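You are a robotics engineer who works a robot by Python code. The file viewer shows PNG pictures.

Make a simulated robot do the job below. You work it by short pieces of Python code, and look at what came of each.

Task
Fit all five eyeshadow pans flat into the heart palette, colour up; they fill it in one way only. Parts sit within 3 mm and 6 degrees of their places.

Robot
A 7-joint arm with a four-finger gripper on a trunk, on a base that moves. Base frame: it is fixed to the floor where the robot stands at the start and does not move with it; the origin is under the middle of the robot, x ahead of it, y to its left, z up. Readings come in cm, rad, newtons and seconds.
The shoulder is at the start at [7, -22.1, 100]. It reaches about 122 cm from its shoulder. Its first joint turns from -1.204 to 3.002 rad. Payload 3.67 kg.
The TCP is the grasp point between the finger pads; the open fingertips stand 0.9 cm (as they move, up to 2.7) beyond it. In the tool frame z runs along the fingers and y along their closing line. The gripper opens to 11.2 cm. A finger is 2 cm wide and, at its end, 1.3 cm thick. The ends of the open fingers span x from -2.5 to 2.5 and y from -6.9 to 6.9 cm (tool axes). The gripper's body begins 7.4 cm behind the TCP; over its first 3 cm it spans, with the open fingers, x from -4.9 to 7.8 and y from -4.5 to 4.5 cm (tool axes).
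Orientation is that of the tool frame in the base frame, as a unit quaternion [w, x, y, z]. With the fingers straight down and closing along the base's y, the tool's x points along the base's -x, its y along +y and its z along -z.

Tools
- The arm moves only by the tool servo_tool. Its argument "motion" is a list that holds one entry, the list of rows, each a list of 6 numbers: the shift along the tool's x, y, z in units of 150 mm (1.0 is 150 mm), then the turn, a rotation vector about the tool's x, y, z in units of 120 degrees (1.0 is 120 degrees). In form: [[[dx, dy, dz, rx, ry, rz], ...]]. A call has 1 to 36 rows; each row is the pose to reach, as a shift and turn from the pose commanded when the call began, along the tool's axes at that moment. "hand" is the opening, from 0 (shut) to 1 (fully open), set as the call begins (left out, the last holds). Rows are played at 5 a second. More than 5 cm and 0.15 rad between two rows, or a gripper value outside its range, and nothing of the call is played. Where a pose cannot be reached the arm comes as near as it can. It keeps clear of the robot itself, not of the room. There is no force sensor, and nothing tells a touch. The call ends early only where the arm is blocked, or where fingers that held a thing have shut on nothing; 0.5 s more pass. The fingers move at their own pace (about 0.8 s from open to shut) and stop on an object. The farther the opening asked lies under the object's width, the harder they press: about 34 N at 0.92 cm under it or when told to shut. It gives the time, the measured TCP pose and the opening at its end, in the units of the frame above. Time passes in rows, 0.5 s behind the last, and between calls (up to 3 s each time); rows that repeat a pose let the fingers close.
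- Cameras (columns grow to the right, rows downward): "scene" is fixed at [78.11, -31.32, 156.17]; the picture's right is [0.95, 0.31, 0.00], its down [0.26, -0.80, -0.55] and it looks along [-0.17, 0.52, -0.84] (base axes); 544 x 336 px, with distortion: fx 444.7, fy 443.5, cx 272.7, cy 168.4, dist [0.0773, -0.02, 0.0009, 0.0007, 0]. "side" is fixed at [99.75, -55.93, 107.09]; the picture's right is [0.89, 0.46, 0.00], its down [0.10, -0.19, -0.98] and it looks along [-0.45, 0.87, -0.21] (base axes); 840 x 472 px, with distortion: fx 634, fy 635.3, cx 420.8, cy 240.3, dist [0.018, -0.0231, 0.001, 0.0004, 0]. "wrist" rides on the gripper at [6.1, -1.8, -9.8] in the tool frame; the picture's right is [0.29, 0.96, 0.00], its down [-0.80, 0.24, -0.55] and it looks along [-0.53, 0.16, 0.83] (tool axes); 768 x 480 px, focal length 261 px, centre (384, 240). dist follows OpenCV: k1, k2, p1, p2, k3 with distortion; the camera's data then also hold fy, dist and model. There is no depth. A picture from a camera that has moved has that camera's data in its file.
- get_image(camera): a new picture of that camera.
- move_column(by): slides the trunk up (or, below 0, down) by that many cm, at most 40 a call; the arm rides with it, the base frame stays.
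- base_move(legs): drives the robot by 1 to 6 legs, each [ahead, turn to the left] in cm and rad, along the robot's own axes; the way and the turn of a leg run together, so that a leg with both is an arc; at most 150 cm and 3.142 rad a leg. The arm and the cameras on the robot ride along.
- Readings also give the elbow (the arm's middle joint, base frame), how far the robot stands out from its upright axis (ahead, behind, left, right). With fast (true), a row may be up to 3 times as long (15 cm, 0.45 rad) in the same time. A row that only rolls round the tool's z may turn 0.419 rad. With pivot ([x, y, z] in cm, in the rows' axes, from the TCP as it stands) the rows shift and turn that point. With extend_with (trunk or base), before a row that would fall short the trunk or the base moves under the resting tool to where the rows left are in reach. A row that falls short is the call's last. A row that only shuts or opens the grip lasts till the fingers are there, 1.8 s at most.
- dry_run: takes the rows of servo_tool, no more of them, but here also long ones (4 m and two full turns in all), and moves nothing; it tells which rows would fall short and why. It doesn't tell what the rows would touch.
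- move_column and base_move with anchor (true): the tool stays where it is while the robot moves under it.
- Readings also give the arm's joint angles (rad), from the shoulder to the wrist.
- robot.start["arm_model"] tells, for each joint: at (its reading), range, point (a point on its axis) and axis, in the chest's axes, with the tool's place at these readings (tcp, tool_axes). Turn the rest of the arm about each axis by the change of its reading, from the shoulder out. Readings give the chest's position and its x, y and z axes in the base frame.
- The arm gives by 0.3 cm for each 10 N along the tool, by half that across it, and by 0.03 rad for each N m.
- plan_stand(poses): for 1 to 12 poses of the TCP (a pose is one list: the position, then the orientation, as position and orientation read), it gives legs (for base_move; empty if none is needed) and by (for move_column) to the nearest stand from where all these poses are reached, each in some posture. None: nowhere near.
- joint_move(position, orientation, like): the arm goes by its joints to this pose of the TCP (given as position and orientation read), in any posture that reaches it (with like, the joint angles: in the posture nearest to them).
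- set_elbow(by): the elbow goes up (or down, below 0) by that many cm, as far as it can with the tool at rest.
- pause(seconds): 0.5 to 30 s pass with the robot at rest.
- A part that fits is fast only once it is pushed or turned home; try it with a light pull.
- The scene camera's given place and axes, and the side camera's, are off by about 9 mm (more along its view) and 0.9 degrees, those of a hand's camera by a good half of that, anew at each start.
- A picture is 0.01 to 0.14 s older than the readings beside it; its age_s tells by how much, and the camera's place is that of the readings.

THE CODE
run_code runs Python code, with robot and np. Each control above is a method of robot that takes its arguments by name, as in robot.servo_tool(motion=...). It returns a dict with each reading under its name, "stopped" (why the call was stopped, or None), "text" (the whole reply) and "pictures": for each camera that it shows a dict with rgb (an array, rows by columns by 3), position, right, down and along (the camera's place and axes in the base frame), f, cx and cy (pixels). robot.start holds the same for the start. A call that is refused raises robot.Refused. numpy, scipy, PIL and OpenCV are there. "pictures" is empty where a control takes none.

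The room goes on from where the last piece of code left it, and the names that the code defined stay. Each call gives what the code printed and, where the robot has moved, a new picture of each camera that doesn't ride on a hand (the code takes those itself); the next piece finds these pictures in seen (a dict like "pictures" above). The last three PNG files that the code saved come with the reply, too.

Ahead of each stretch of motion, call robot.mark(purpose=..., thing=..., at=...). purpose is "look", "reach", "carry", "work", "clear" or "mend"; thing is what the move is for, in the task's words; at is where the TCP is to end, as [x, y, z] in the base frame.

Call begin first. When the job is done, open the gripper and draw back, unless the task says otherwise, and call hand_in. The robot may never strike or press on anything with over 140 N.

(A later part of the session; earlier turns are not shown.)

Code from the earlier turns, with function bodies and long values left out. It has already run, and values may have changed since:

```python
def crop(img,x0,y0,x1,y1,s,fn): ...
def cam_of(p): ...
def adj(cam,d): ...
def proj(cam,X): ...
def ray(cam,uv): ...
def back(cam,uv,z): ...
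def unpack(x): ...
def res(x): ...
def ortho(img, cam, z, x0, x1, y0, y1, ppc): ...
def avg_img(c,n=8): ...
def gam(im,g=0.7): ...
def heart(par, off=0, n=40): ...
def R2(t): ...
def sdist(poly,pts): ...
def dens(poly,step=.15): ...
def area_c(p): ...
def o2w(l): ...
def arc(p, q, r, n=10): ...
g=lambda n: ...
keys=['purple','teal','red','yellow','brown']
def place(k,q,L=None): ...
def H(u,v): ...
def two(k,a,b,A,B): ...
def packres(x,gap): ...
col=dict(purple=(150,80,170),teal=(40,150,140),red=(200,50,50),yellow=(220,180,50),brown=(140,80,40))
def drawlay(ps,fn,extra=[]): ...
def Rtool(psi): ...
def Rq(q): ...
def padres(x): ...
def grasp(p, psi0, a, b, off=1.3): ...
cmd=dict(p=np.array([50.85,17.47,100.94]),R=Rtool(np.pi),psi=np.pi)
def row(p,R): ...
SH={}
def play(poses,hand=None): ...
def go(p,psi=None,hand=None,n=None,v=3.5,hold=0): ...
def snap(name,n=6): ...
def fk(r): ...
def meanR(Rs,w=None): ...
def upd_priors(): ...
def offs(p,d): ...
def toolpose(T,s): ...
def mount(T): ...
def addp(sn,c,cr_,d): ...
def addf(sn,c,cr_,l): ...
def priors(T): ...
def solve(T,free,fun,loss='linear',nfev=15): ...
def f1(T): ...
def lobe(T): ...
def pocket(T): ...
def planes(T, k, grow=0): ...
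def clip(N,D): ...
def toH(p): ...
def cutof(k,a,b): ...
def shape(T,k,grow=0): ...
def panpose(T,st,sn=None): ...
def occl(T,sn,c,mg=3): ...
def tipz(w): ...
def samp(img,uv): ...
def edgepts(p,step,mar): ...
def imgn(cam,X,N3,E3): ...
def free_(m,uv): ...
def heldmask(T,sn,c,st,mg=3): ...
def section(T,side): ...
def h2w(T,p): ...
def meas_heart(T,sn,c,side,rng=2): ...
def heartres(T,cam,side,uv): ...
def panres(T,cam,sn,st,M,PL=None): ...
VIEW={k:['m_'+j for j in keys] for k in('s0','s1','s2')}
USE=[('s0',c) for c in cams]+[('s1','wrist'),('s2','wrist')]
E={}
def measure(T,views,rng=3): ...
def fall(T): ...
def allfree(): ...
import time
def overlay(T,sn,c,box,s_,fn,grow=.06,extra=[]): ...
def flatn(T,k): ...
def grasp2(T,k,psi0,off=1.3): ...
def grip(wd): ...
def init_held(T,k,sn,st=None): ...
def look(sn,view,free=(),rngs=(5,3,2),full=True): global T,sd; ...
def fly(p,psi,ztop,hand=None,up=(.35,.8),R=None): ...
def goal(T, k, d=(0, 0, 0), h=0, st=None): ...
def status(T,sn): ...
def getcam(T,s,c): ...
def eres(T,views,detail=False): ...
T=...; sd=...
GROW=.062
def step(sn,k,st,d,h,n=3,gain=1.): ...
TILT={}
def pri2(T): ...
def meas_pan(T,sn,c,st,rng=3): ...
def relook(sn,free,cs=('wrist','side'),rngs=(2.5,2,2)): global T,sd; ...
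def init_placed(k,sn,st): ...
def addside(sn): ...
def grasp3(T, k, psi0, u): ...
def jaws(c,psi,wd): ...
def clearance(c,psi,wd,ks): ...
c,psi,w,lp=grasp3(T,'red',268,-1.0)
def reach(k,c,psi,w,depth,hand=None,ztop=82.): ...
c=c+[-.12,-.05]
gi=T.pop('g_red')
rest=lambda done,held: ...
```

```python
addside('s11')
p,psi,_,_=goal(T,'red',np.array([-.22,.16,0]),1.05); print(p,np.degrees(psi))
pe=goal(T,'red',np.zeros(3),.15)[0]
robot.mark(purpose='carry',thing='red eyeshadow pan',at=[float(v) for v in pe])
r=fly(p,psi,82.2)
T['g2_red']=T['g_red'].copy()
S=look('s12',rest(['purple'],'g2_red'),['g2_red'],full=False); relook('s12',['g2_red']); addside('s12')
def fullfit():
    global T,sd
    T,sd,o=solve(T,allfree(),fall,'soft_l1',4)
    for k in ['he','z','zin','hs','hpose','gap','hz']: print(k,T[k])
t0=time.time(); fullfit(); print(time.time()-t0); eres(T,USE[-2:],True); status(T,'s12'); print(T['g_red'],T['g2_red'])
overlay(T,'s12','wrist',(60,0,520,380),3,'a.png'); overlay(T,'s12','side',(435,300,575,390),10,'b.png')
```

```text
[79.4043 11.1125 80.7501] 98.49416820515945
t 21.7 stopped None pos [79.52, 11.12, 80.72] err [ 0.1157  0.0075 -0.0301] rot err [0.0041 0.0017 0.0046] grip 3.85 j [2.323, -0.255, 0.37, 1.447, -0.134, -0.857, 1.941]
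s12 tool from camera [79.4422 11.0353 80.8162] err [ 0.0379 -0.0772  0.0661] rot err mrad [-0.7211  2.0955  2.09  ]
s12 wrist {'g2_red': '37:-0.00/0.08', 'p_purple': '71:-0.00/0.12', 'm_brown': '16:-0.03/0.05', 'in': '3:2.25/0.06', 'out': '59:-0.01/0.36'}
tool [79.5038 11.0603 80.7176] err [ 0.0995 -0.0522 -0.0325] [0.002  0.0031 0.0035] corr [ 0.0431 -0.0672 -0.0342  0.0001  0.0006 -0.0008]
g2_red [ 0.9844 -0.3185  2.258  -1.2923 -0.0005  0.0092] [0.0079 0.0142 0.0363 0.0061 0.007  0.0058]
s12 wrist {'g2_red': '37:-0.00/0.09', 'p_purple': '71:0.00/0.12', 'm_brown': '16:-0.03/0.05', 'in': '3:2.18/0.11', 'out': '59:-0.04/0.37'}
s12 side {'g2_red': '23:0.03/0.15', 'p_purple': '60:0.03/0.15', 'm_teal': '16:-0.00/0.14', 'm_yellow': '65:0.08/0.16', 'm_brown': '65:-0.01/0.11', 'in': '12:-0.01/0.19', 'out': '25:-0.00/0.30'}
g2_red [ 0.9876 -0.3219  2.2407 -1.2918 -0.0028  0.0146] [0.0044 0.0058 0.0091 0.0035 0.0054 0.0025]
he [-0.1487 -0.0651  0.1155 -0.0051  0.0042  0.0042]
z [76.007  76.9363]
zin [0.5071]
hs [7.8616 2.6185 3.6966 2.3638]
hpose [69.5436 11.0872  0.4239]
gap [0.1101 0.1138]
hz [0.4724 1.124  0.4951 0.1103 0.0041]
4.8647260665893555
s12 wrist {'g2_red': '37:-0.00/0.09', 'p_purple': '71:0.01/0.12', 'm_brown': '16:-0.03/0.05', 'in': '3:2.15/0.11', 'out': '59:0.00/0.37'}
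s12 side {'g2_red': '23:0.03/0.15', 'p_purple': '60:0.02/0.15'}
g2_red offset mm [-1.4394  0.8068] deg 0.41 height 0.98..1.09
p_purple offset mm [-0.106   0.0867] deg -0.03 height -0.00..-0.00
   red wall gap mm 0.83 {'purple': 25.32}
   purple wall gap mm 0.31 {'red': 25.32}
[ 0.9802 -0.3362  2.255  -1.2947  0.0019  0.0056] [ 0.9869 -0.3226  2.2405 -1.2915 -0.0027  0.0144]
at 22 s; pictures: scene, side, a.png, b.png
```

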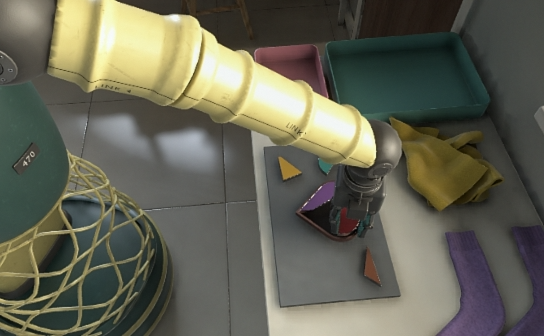

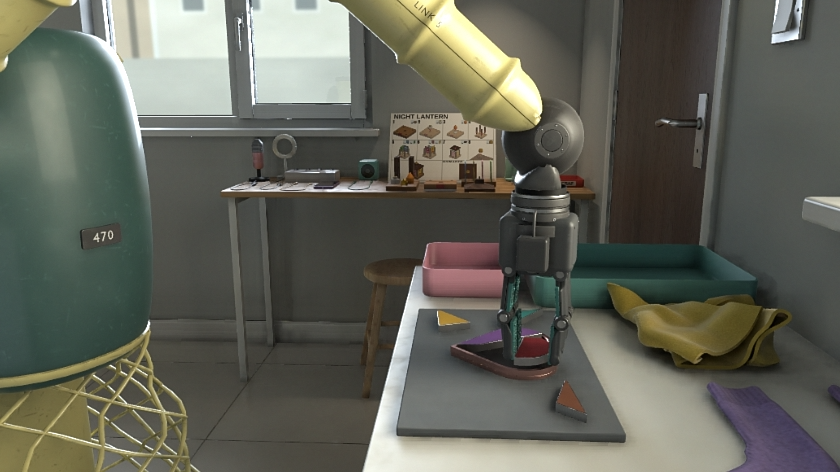

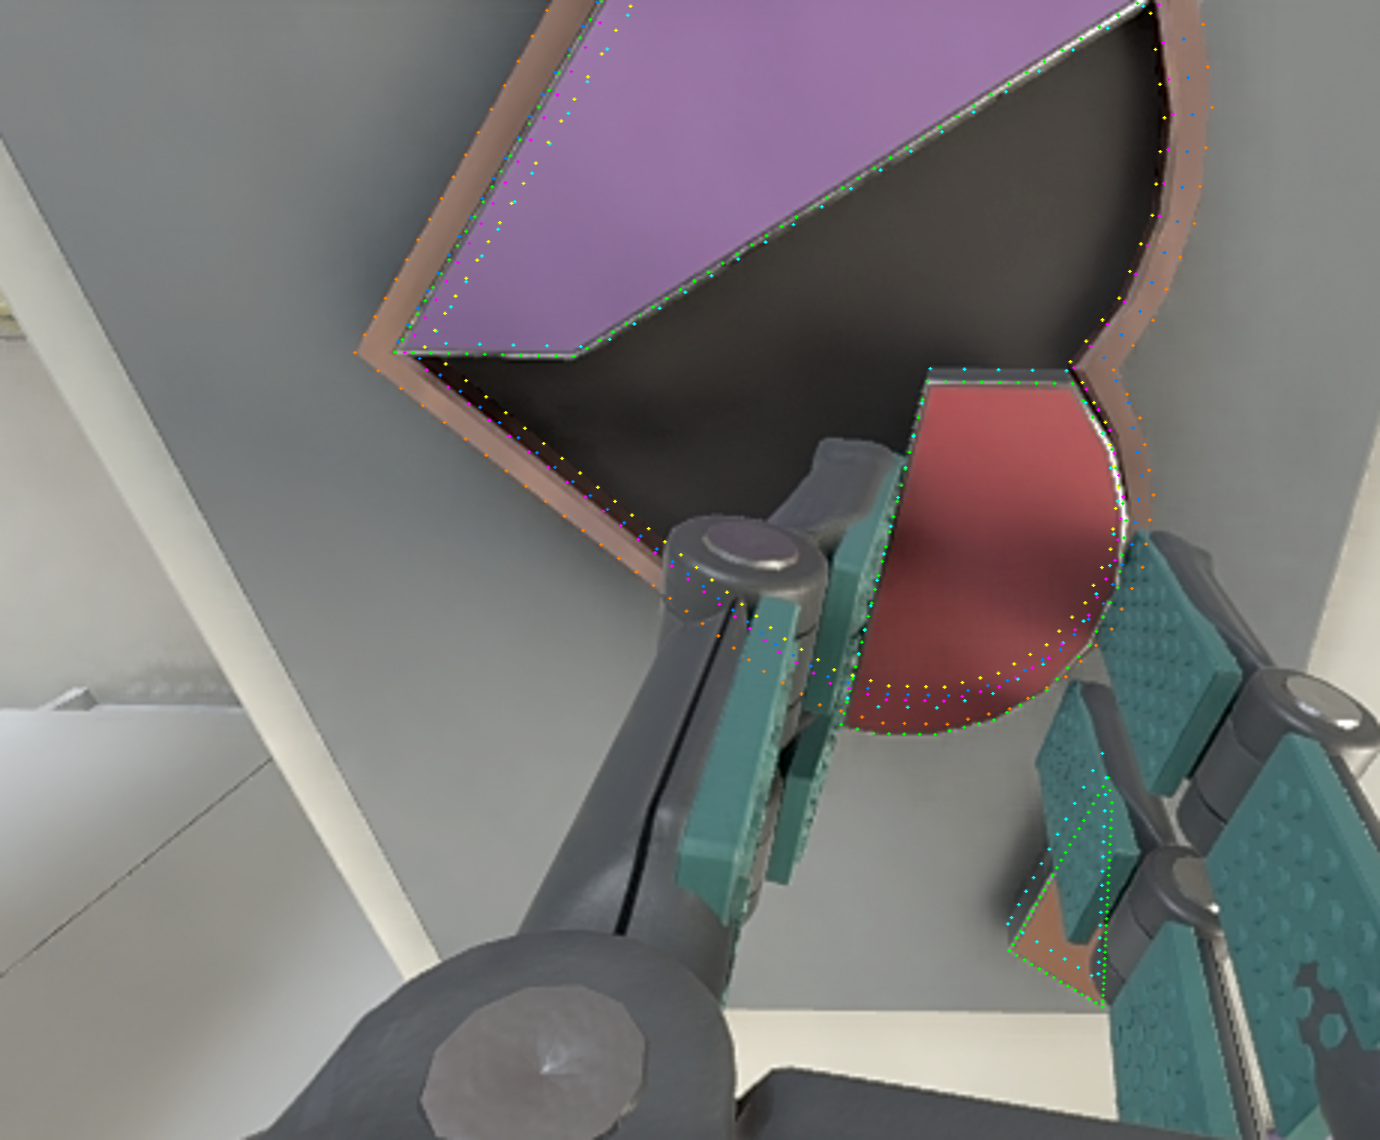

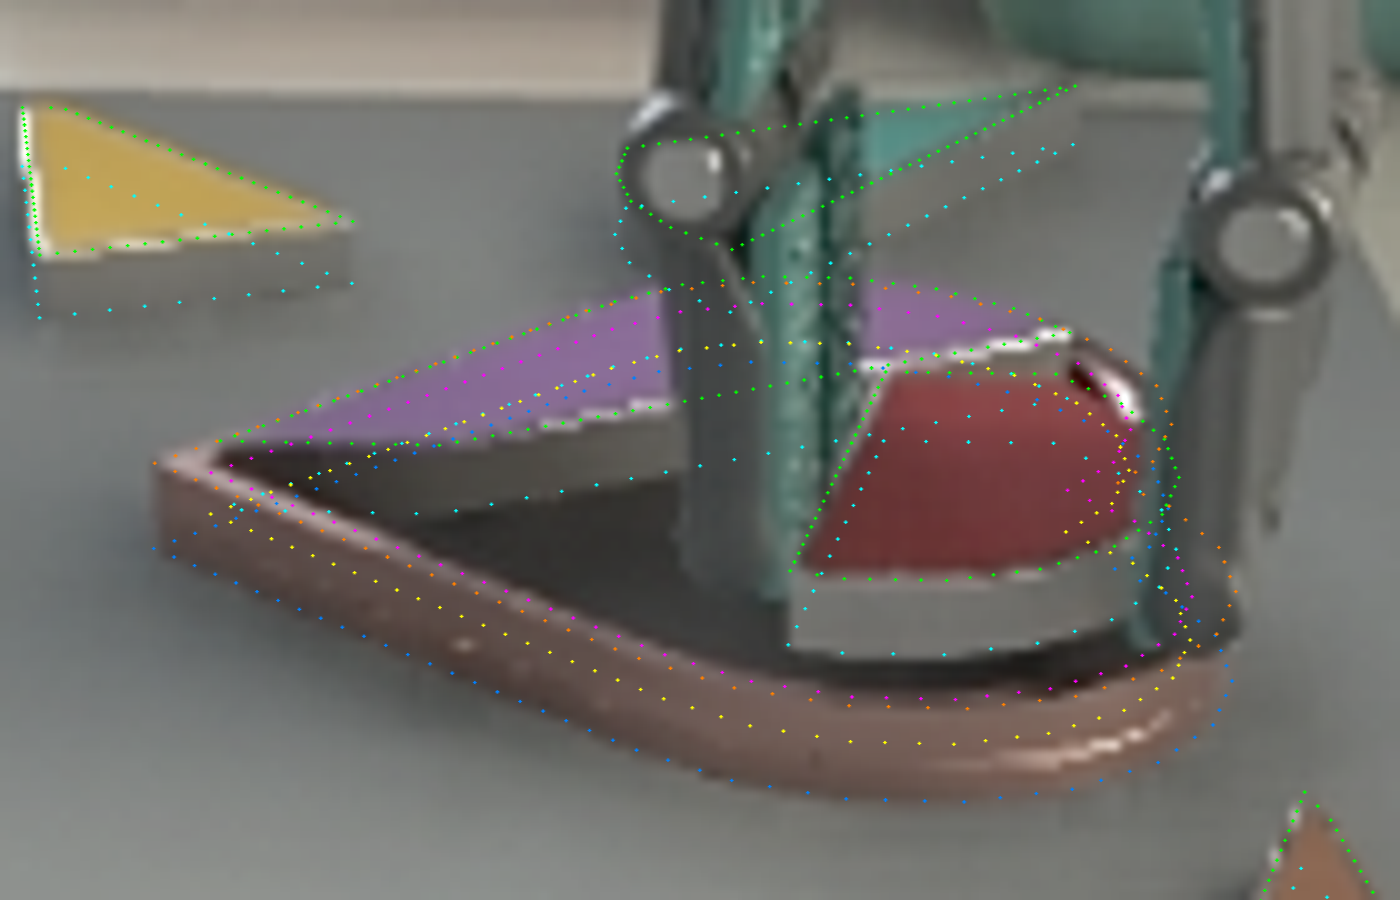

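```python
r=step('s12','red','g2_red',(-.14,.09,0),.2,gain=.7)
T['g3_red']=T['g2_red'].copy(); TILT['g3_red']=.05
S=look('s13',rest(['purple'],'g3_red'),['g3_red'],(4,2),full=False); relook('s13',['g3_red']); o_=status(T,'s13')
print(-10*sdist(pocket(T),o_['red']))
overlay(T,'s13','wrist',(60,0,520,380),3,'a.png'); overlay(T,'s13','side',(435,300,575,390),10,'b.png')
```

```text
move [ 0.0231 -0.0063 -0.8447] -0.006116175102721444
t 22.5 stopped None pos [79.48, 11.11, 79.83] err [ 0.0526  0.0038 -0.0754] rot err [0.     0.     0.0036] grip 3.85 j [2.314, -0.258, 0.363, 1.45, -0.131, -0.845, 1.946]
s13 tool from camera [79.4408 11.066  79.9101] err [ 0.0134 -0.0401  0.0048] rot err mrad [ 0.8004  1.1271 -0.6409]
s13 wrist {'g3_red': '29:0.02/0.25', 'p_purple': '68:-0.02/0.12', 'm_brown': '15:-0.05/0.08', 'out': '57:0.11/0.34'}
tool [79.4819 11.0094 79.8746] err [ 0.0546 -0.0968 -0.0308] [0.0023 0.0037 0.0013] corr [ 0.0332 -0.0499  0.0127  0.0011  0.0015 -0.0006]
g3_red [ 0.995  -0.329   2.1355 -1.2942  0.0532 -0.0179] [0.0087 0.0173 0.0442 0.0075 0.0107 0.0073]
s13 wrist {'g3_red': '31:0.03/0.63', 'p_purple': '68:-0.02/0.13', 'm_brown': '15:-0.01/0.05', 'out': '57:-0.00/0.33'}
s13 side {'g3_red': '22:0.19/0.50', 'p_purple': '61:0.01/0.16', 'm_teal': '17:-0.01/0.12', 'm_yellow': '65:0.07/0.16', 'm_brown': '65:-0.01/0.12', 'in': '6:-0.06/0.12', 'out': '17:0.02/0.21'}
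g3_red [ 0.9921 -0.2941  2.1564 -1.274   0.0715 -0.0104] [0.0053 0.0094 0.0132 0.0053 0.0123 0.0046]
g3_red offset mm [-1.5049  0.3971] deg 0.97 height 0.11..0.42
p_purple offset mm [-0.106   0.0867] deg -0.03 height -0.00..-0.00
   red wall gap mm 0.08 {'purple': 25.34}
   purple wall gap mm 0.31 {'red': 25.34}
[ 1.5367  2.1272  2.5669  2.6325  2.4218  2.0068  2.8458 23.4254  0.078   0.178   0.8626]
at 23 s; pictures: scene, side, a.png, b.png
```

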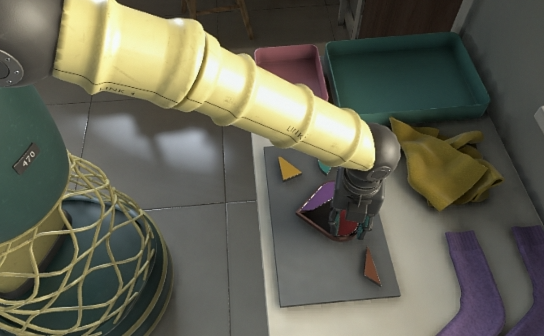

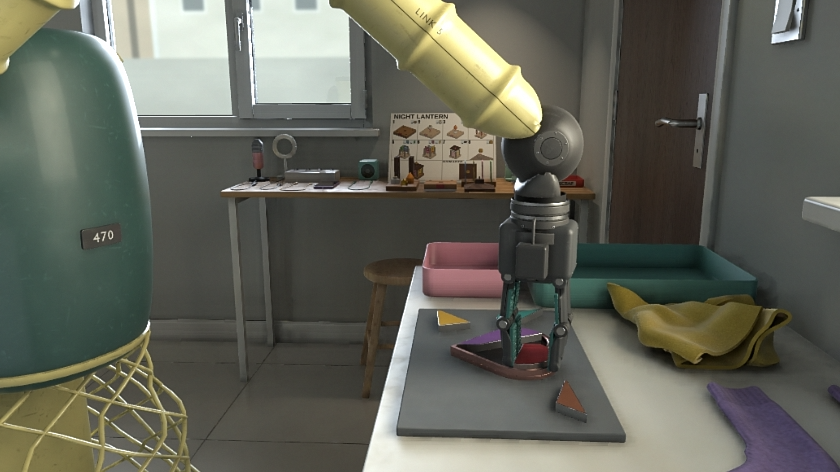

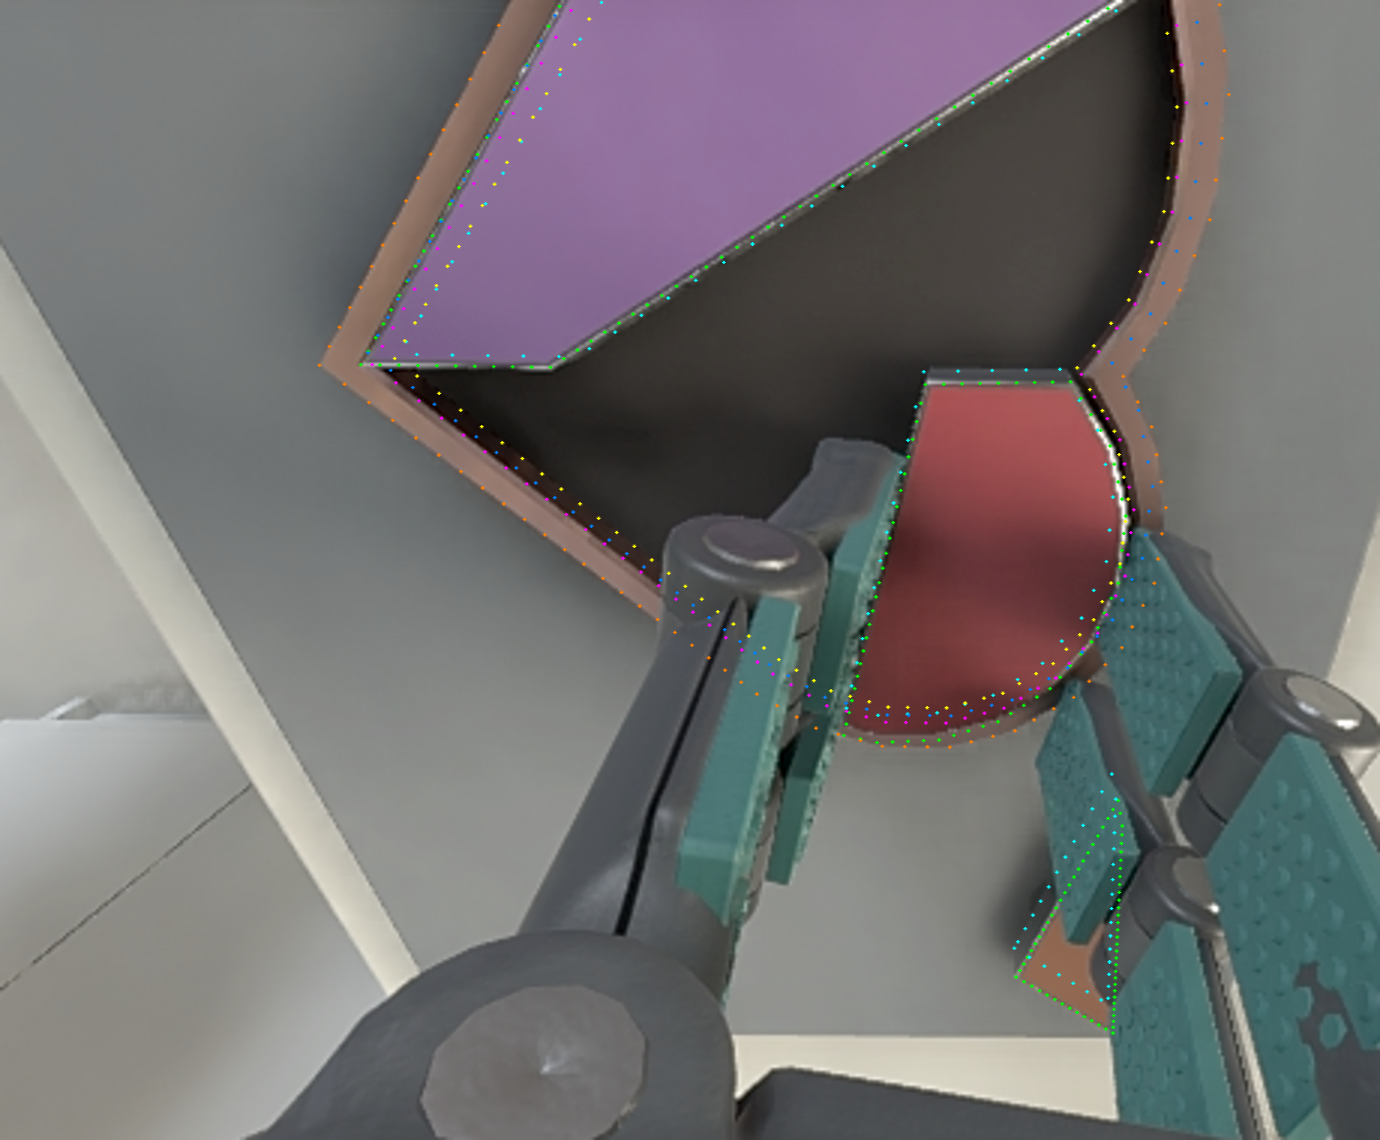

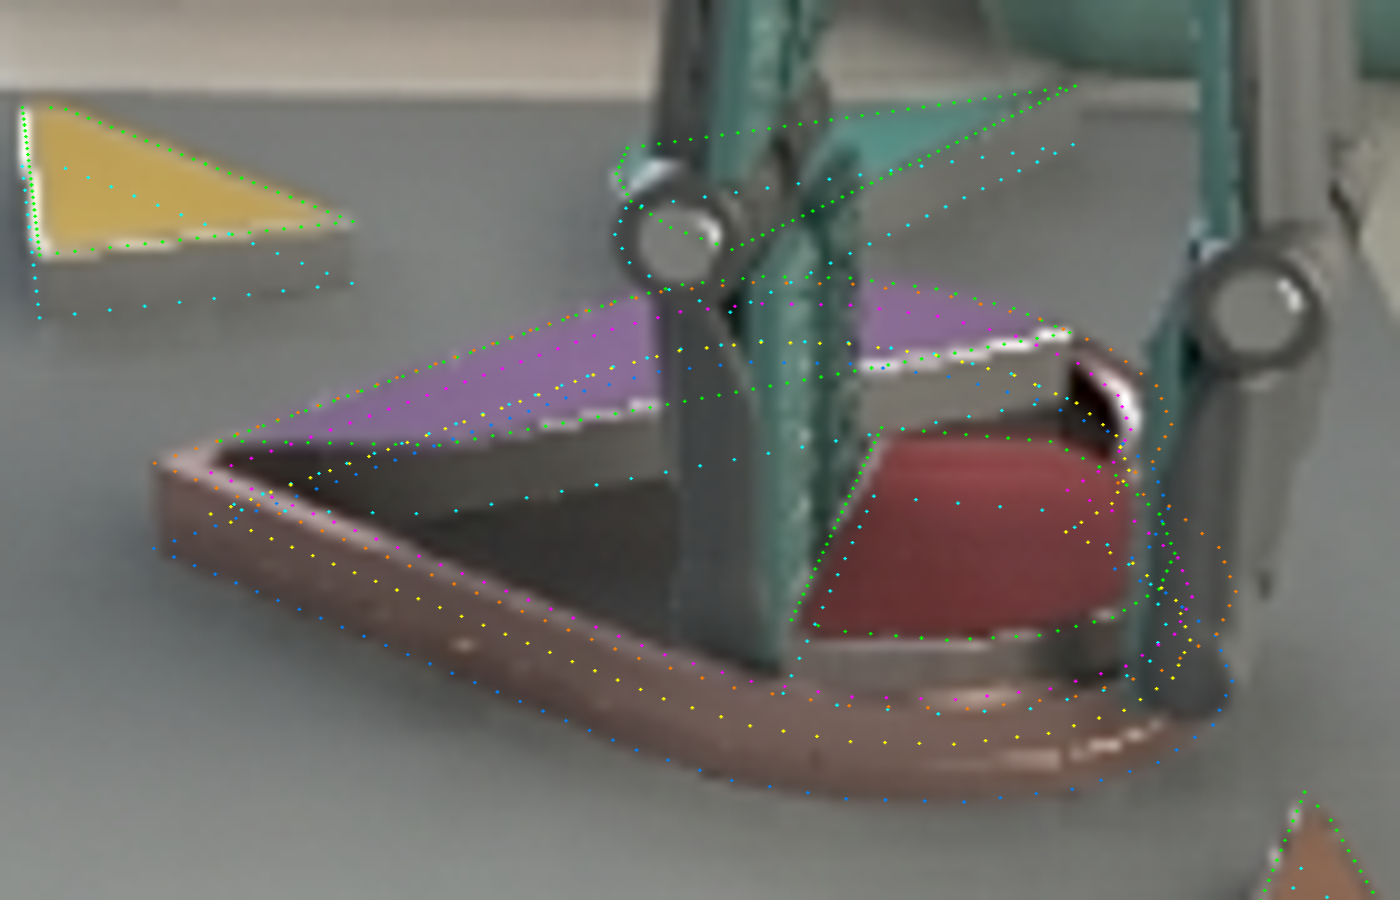

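```python
def meas_pan(T,sn,c,st,rng=3):
    k=st.split('_')[1]; cam=getcam(T,sn,c); img=SH[sn][c]['rgb'].astype(float); p,R=panpose(T,st,sn); m=occl(T,sn,c,2)
    for s2_ in VIEW[sn]:
        if s2_[0]=='g' and s2_!=st: m|=heldmask(T,sn,c,s2_,1)
    X,N=edgepts(shape(T,k),.22,.35); N3=np.c_[N,0*N[:,0]]@R.T
    uv,n,e,sc=imgn(cam,p+np.c_[X,0*X[:,0]]@R.T,N3,np.cross(R[:,2],N3)); ok=free_(m,uv)
    ch=np.array(col[k],float); ch-=ch.mean(); ch/=np.linalg.norm(ch); ts=np.arange(-rng-1,rng+1.51,.25); out=[]
    idx=np.nonzero(ok)[0]
    PR=samp(img,uv[idx,None,None]+ts[None,:,None,None]*n[idx,None,None]+np.array([-1,0,1.])[None,None,:,None]*e[idx,None,None]).mean(2)
    for i,pr in zip(idx,PR):
        a=pr@ch; cin=pr[:5].mean(0); ain=a[:5].mean()
        if ain<15 or ain<.88*np.linalg.norm(cin-cin.mean()) or a[:5].std()>.12*ain: continue
        j=np.nonzero(a<ain/2)[0]
        if not len(j) or j[0]>len(ts)-6 or j[0]<5: continue
        j=j[0]
        if a[j:j+6].min()>.25*ain or a[j-5]<.75*ain: continue
        t=ts[j-1]+.25*(a[j-1]-ain/2)/(a[j-1]-a[j])
        out.append([*(uv[i]+t*n[i]),sc[i],np.clip((pr[j:j+5].mean(1).max()-130)/120,0,1)])
    return np.array(out).reshape(-1,4)
T['g3_red']=T['g2_red'].copy(); TILT['g3_red']=.02
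relook('s13',['g3_red'],rngs=(1.5,1.5)); status(T,'s13')
VIEW['s13']=rest(['purple'],'g2_red'); T.pop('g3_red'); relook('s13',[],rngs=(1.5,)); addside('s13'); o_=status(T,'s13')
print(-10*sdist(pocket(T),o_['red']))
overlay(T,'s13','wrist',(300,90,480,280),7,'a.png')
```

```text
s13 wrist {'g3_red': '22:-0.01/0.09', 'p_purple': '68:-0.01/0.11', 'm_brown': '15:-0.04/0.08', 'out': '61:-0.01/0.32'}
s13 side {'g3_red': '17:0.03/0.10', 'p_purple': '61:0.01/0.16', 'm_teal': '17:-0.01/0.12', 'm_yellow': '63:0.07/0.15', 'm_brown': '65:-0.01/0.12', 'in': '6:-0.06/0.12', 'out': '17:0.02/0.21'}
g3_red [ 0.9953 -0.3316  2.1994 -1.2944 -0.0021  0.0121] [0.0045 0.0073 0.0139 0.0043 0.0109 0.0049]
g3_red offset mm [-1.8122  0.5745] deg -0.22 height 0.19..0.28
p_purple offset mm [-0.106   0.0867] deg -0.03 height -0.00..-0.00
   red wall gap mm 0.61 {'purple': 25.45}
   purple wall gap mm 0.31 {'red': 25.45}
s13 wrist {'g2_red': '22:0.08/0.10', 'p_purple': '68:-0.01/0.12', 'm_brown': '15:-0.10/0.13', 'out': '62:0.04/0.31'}
s13 side {'g2_red': '15:0.14/0.22', 'p_purple': '61:0.01/0.16', 'm_teal': '17:-0.01/0.12', 'm_yellow': '63:0.07/0.15', 'm_brown': '65:-0.01/0.12', 'in': '6:-0.06/0.12', 'out': '17:0.02/0.21'}
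g2_red offset mm [-1.7385  0.4683] deg -0.06 height 0.14..0.26
p_purple offset mm [-0.106   0.0867] deg -0.03 height -0.00..-0.00
   red wall gap mm 0.53 {'purple': 25.54}
   purple wall gap mm 0.31 {'red': 25.54}
[ 1.5814  1.9672  2.2068  2.181   1.9083  1.4963  1.8897 22.533   0.5375  0.5315  1.0867]
at 23 s; pictures: a.png
```

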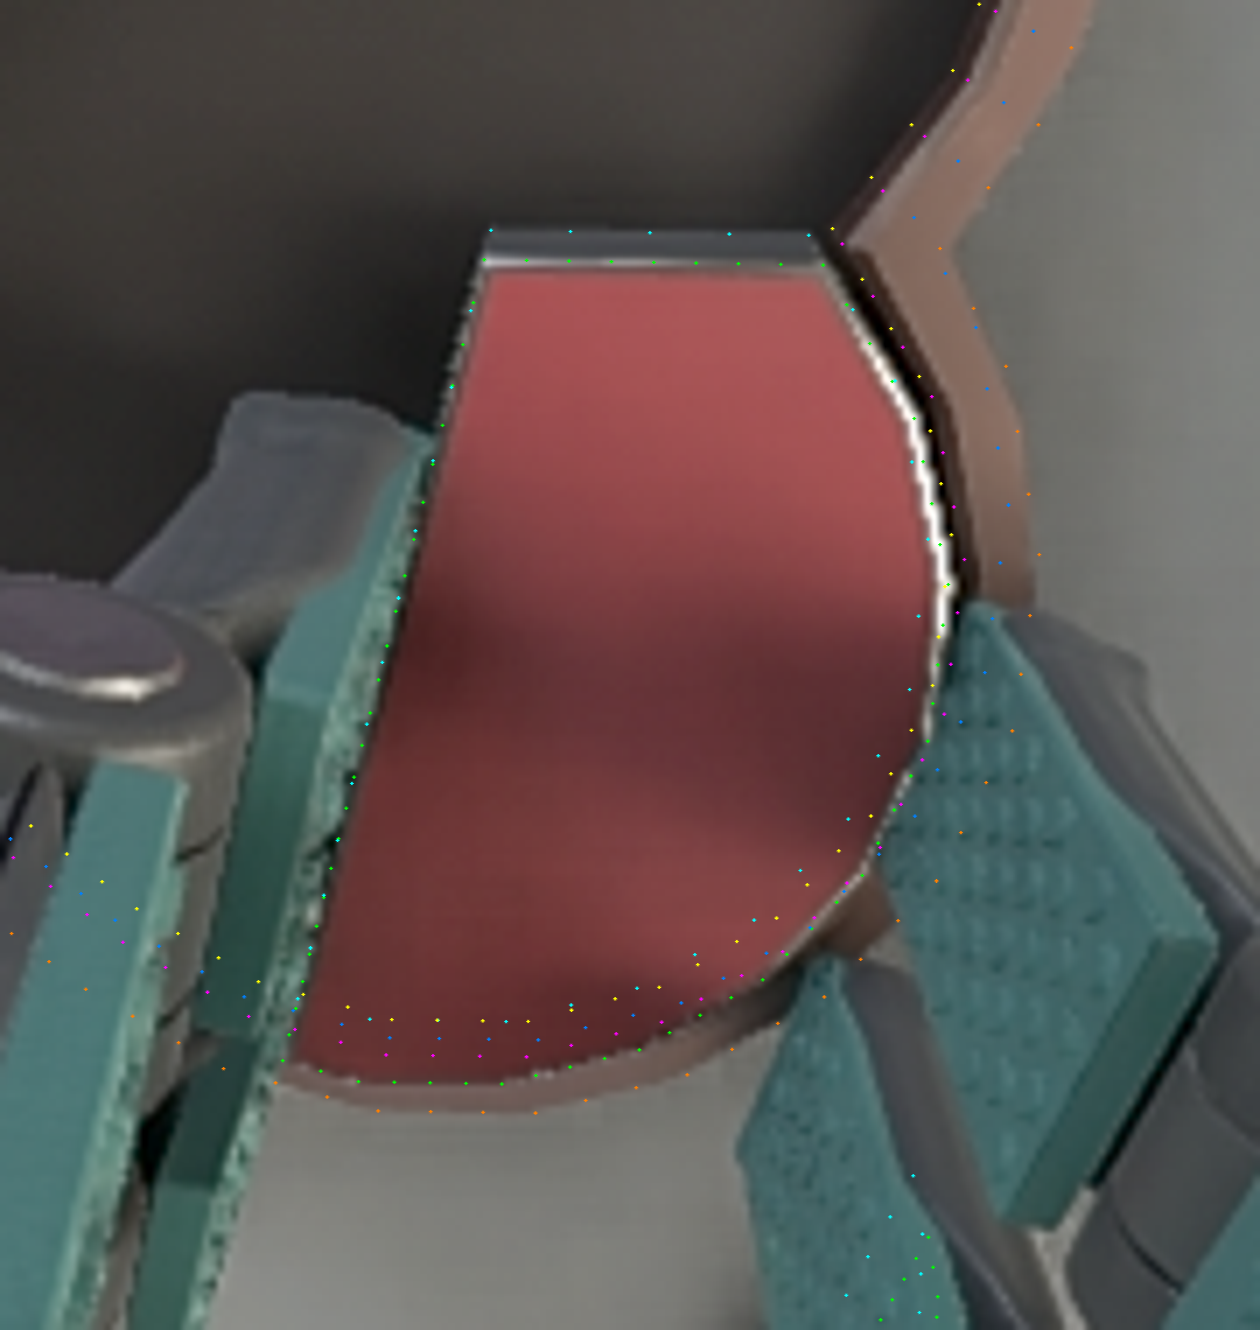

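```python
r=step('s13','red','g2_red',(.05,-.03,0),.19,n=2,gain=1)
S=look('s14',rest(['purple'],'g2_red'),[],(3,1.5),full=False); relook('s14',[],rngs=(1.5,)); addside('s14'); o_=status(T,'s14')
print(-10*sdist(pocket(T),o_['red']))
overlay(T,'s14','wrist',(300,90,480,280),7,'a.png')
```

```text
move [ 0.2379  0.0232 -0.0123] 0.0009626769605457497
t 23.2 stopped None pos [79.73, 11.06, 79.9] err [ 0.0647 -0.0693  0.0069] rot err [0.     0.     0.0026] grip 3.85 j [2.313, -0.26, 0.363, 1.443, -0.131, -0.848, 1.946]
s14 tool from camera [79.6744 10.9678 79.8542] err [ 0.0091 -0.1615 -0.0389] rot err mrad [ 2.0279  0.7121 -1.6938]
s14 wrist {'g2_red': '23:0.06/0.09', 'p_purple': '68:-0.00/0.11', 'm_brown': '17:-0.02/0.08', 'out': '58:-0.02/0.37'}
tool [79.6304 11.0427 79.8711] err [-0.0349 -0.0867 -0.022 ] [0.002  0.0033 0.0006] corr [-0.052  -0.0267 -0.0516  0.0005  0.0026 -0.0008]
s14 wrist {'g2_red': '23:0.06/0.09', 'p_purple': '68:-0.01/0.11', 'm_brown': '17:-0.02/0.09', 'out': '58:-0.04/0.38'}
s14 side {'g2_red': '15:-0.16/0.10', 'p_purple': '60:-0.02/0.16', 'm_teal': '14:0.01/0.11', 'm_yellow': '63:0.07/0.16', 'm_brown': '65:-0.02/0.12', 'in': '9:-0.01/0.22', 'out': '17:0.01/0.24'}
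g2_red offset mm [-0.2827  0.1289] deg -0.06 height 0.13..0.24
p_purple offset mm [-0.106   0.0867] deg -0.03 height -0.00..-0.00
   red wall gap mm 0.52 {'purple': 26.52}
   purple wall gap mm 0.31 {'red': 26.52}
[ 0.809   0.8375  0.8008  0.7295  0.6352  0.5268  0.5181 21.0839  0.6651  0.6593  0.7477]
at 23 s; pictures: scene, side, a.png
```

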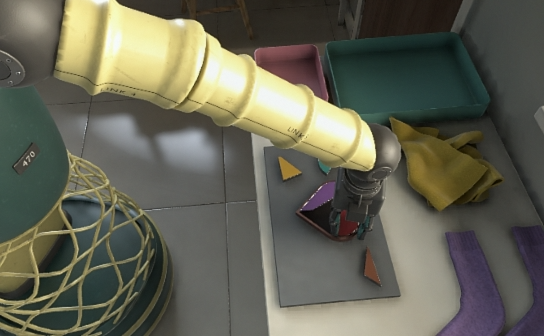

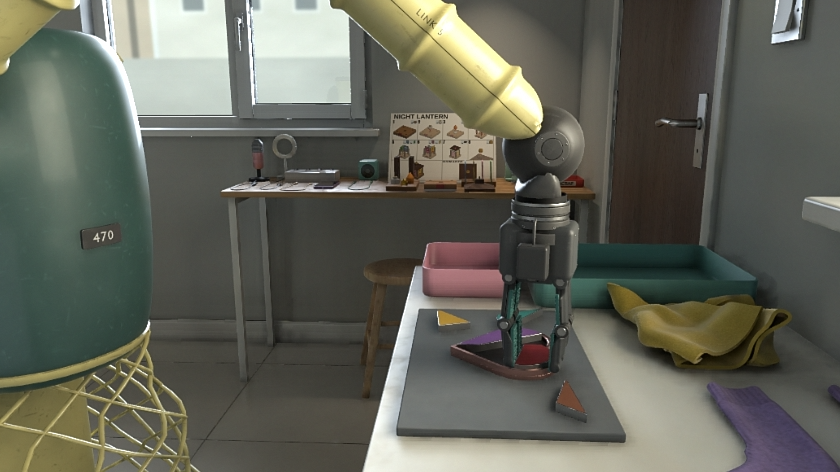

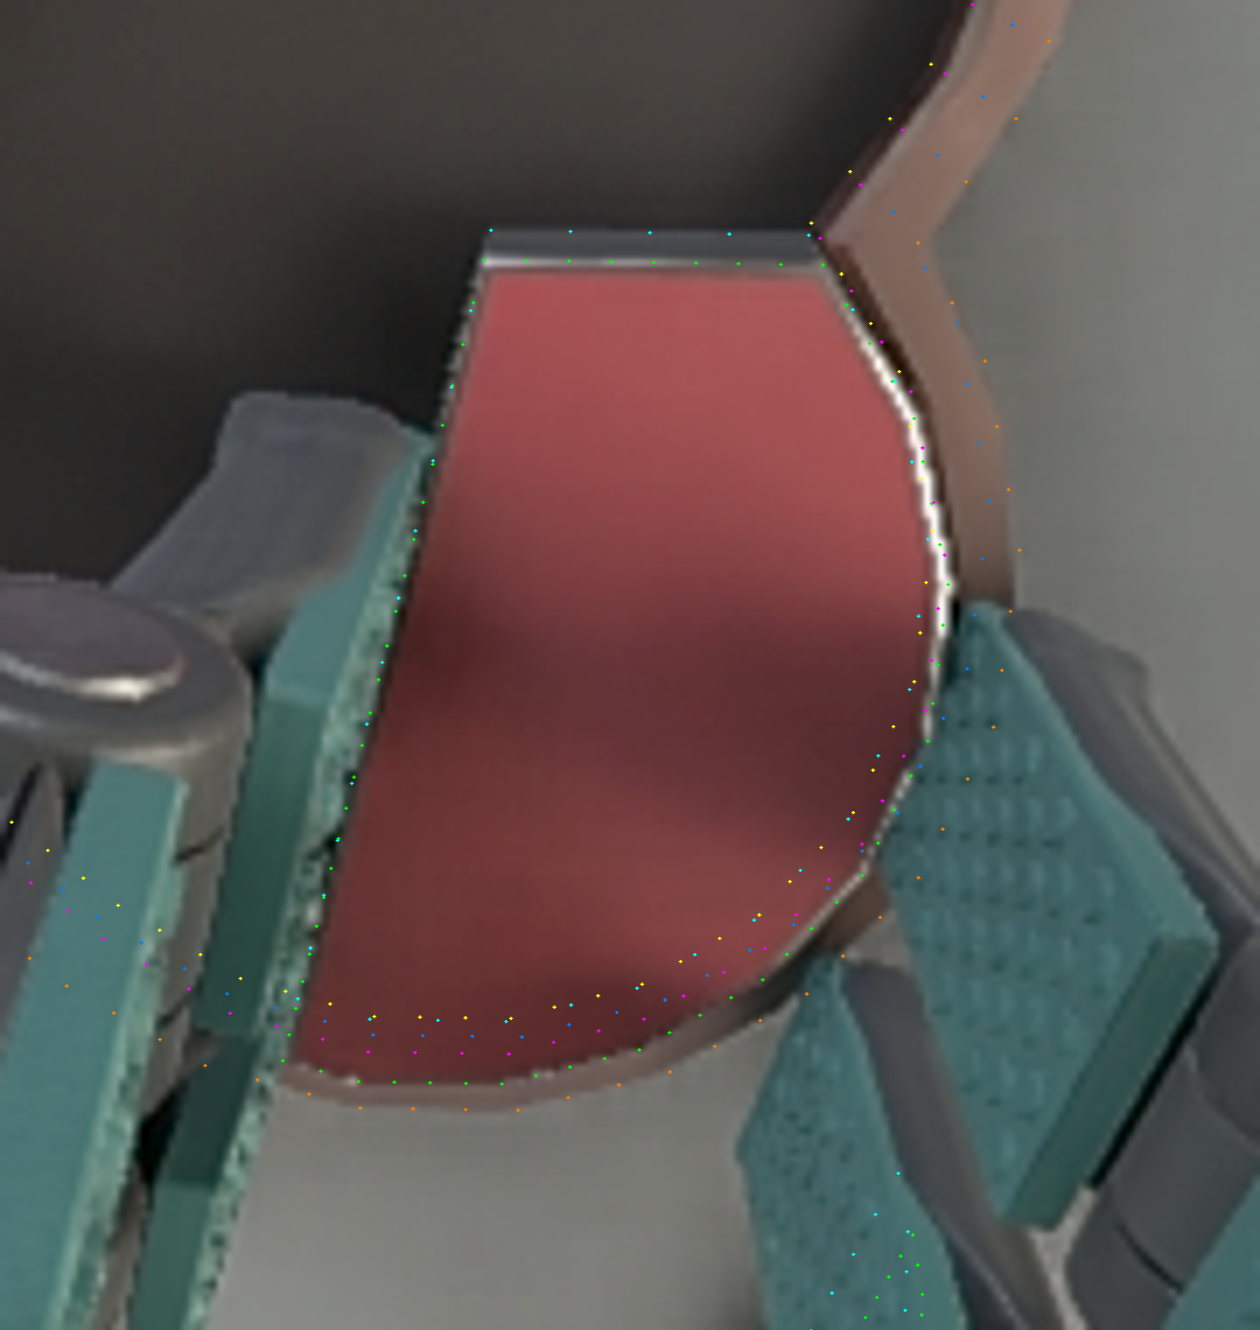

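```python
r=step('s14','red','g2_red',(.05,-.035,0),.18,n=1,gain=1)
S=look('s15',rest(['purple'],'g2_red'),[],(3,1.5),full=False); relook('s15',[],rngs=(1.5,)); addside('s15'); o_=status(T,'s15')
print(-10*sdist(pocket(T),o_['red']))
overlay(T,'s15','wrist',(300,90,480,280),7,'a.png')
```

```text
move [ 0.0924 -0.0108 -0.0093] 0.000933283965147691
t 23.5 stopped None pos [79.62, 11.11, 79.88] err [-0.1377 -0.0086 -0.0038] rot err [0.     0.     0.0017] grip 3.85 j [2.311, -0.26, 0.361, 1.442, -0.131, -0.85, 1.944]
s15 tool from camera [79.7044 11.0387 79.8723] err [-0.0533 -0.0799 -0.0114] rot err mrad [ 0.5412  0.8618 -0.6214]
s15 wrist {'g2_red': '23:0.07/0.09', 'p_purple': '68:-0.02/0.10', 'm_brown': '17:-0.05/0.08', 'out': '59:0.09/0.32'}
tool [79.6878 11.0561 79.8641] err [-0.0699 -0.0625 -0.0197] [ 0.001   0.0038 -0.0001] corr [ 0.0324 -0.0119 -0.0225  0.0009  0.002  -0.0014]
s15 wrist {'g2_red': '23:0.07/0.09', 'p_purple': '68:-0.03/0.10', 'm_brown': '17:-0.03/0.07', 'out': '59:-0.02/0.31'}
s15 side {'g2_red': '15:-0.06/0.16', 'p_purple': '60:0.01/0.15', 'm_teal': '14:0.01/0.11', 'm_yellow': '63:0.08/0.15', 'm_brown': '65:-0.02/0.12', 'in': '8:-0.02/0.10', 'out': '16:0.03/0.22'}
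g2_red offset mm [ 0.2784 -0.0003] deg -0.04 height 0.13..0.24
p_purple offset mm [-0.106   0.0867] deg -0.03 height -0.00..-0.00
   red wall gap mm 0.14 {'purple': 26.9}
   purple wall gap mm 0.31 {'red': 26.9}
[ 0.4144  0.3146  0.2322  0.1755  0.1502  0.1426  0.1511 20.5389  0.7097  0.6244  0.5213]
at 23 s; pictures: scene, side, a.png
```

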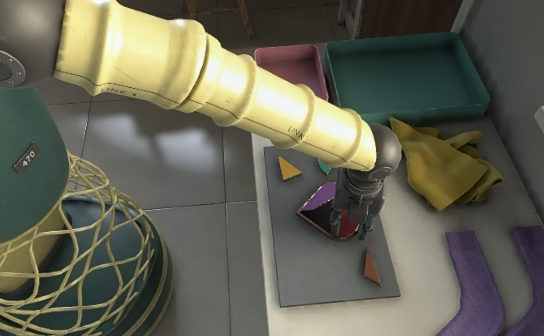

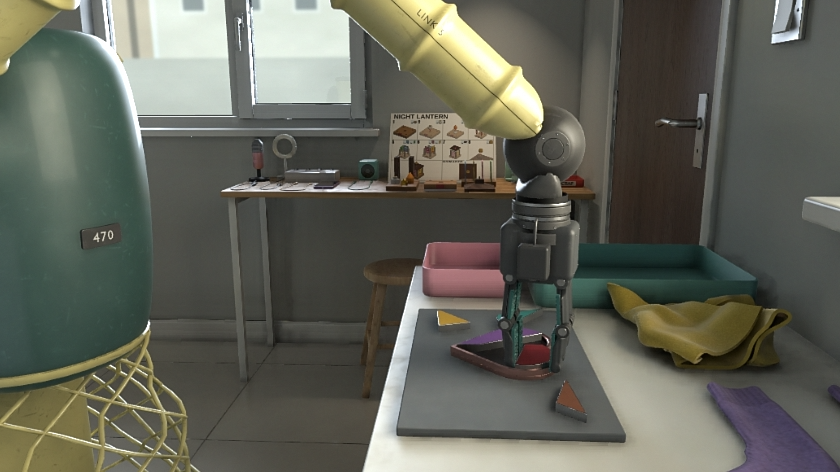

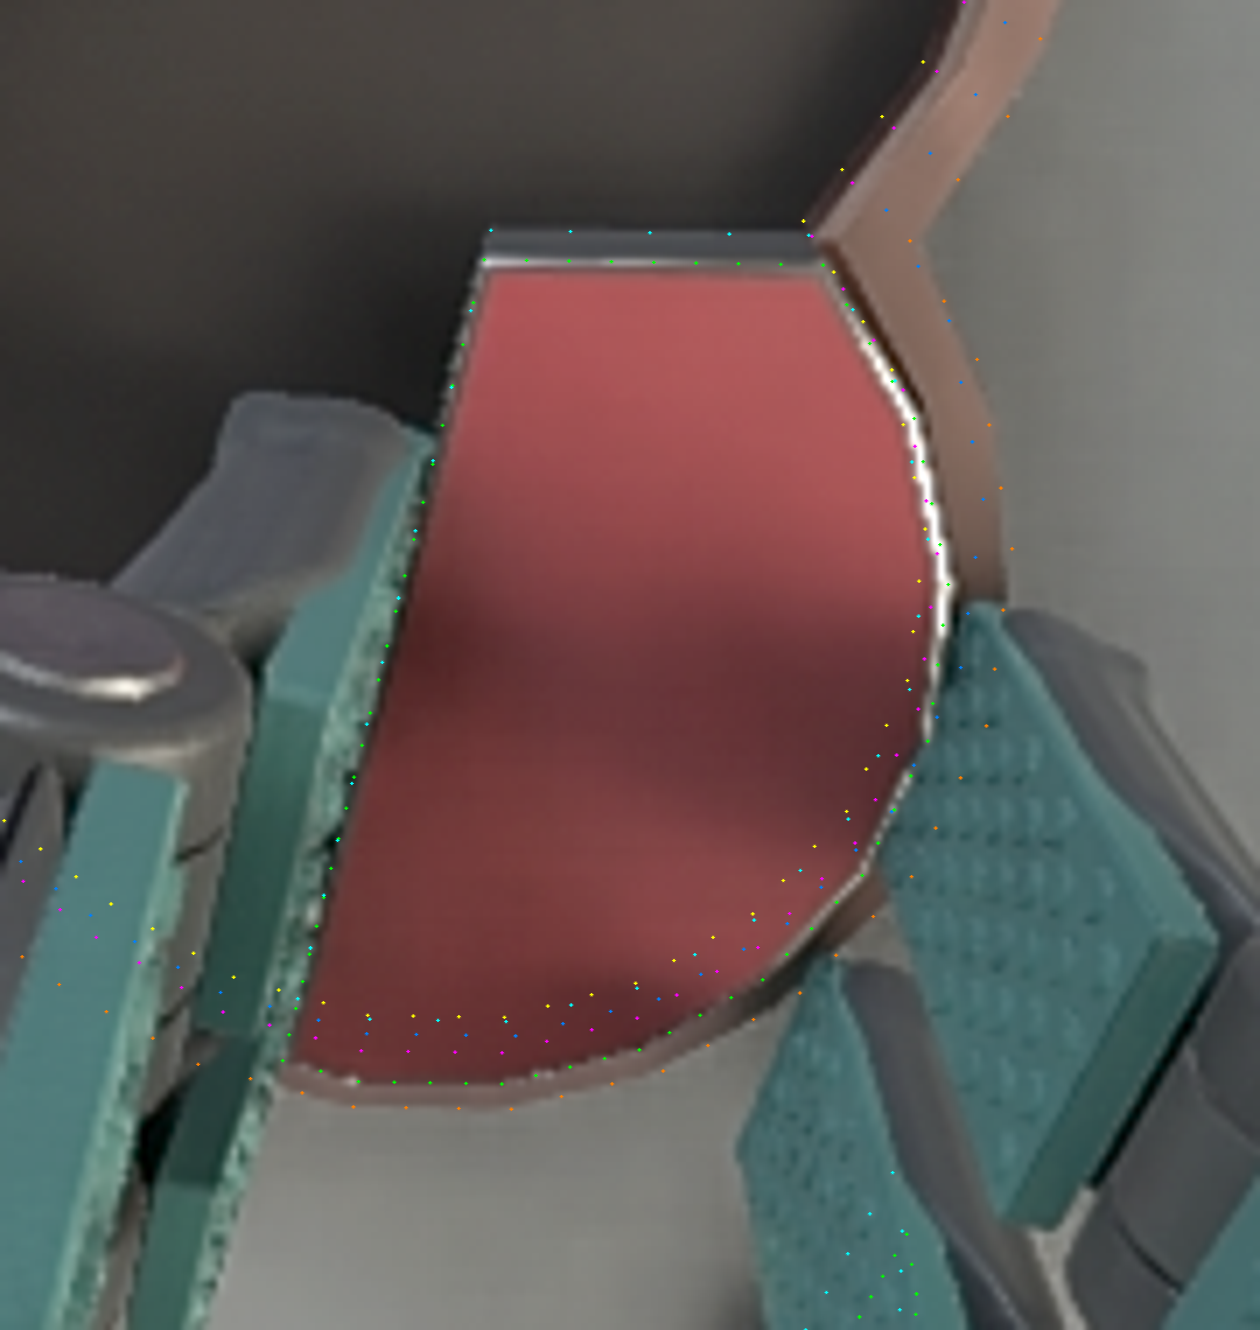

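```python
robot.mark(purpose='clear',thing='red eyeshadow pan',at=[float(cmd['p'][0]),float(cmd['p'][1]),82.])
r=grip(4.8)
init_placed('red','s15','g2_red')
S=look('s16',rest(['purple'],'p_red'),['p_red'],(3,1.5),full=False); relook('s16',['p_red'],rngs=(1.5,1.5)); addside('s16'); o_=status(T,'s16')
overlay(T,'s16','wrist',(280,90,480,280),7,'a.png'); overlay(T,'s16','side',(435,300,575,390),10,'b.png')
c,psi,w,lp=grasp3(T,'teal',77,.35); print(c,np.degrees(psi),w,lp,clearance(c,psi,4.8,['teal','yellow']))
```

```text
t 24.0 stopped None pos [79.75, 11.1, 79.91] err [-0.0077 -0.0186  0.0262] rot err [0.0013 0.0015 0.0017] grip 4.76 j [2.309, -0.26, 0.361, 1.436, -0.131, -0.852, 1.944]
s16 tool from camera [79.9448 11.0021 79.8567] err [ 0.187  -0.1165 -0.0271] rot err mrad [-0.6689  1.841  -2.368 ]
s16 wrist {'p_red': '48:-0.04/0.10', 'p_purple': '67:-0.01/0.11', 'm_brown': '27:-0.03/0.08', 'out': '64:-0.03/0.31'}
tool [79.8065 11.0722 79.8344] err [ 0.0488 -0.0464 -0.0494] [0.0016 0.0046 0.0001] corr [-0.0474 -0.0186 -0.0775  0.0008  0.0029 -0.0004]
p_red [79.2146 11.9881  0.4216] [0.0041 0.0057 0.0017]
s16 wrist {'p_red': '48:-0.04/0.10', 'p_purple': '67:-0.01/0.11', 'm_brown': '27:-0.04/0.08', 'out': '64:-0.04/0.32'}
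s16 side {'p_red': '24:0.11/0.14', 'p_purple': '58:0.02/0.15', 'm_teal': '18:-0.02/0.11', 'm_yellow': '63:0.07/0.16', 'm_brown': '65:-0.02/0.12', 'in': '5:-0.02/0.15', 'out': '29:-0.03/0.27'}
p_red [79.2167 11.9922  0.4216] [0.0038 0.0056 0.0017]
p_red offset mm [0.2766 0.0377] deg -0.13 height -0.00..-0.00
p_purple offset mm [-0.106   0.0867] deg -0.03 height -0.00..-0.00
   red wall gap mm 0.17 {'purple': 26.97}
   purple wall gap mm 0.31 {'red': 26.97}
[71.6483 26.074 ] 76.73312158937405 3.4357144987545216 [[-1.3864 -1.7179]
 [-2.3935 -1.2203]
 [-3.2121 -0.4201]
 [-3.7424  0.5943]
 [-3.9314  1.7179]
 [ 5.1762  1.7179]] {'teal': [0.68, 0.68], 'yellow': [6.54, 3.67], 'palette': [1.98, 6.0]}
at 24 s; pictures: scene, side, a.png, b.png
```

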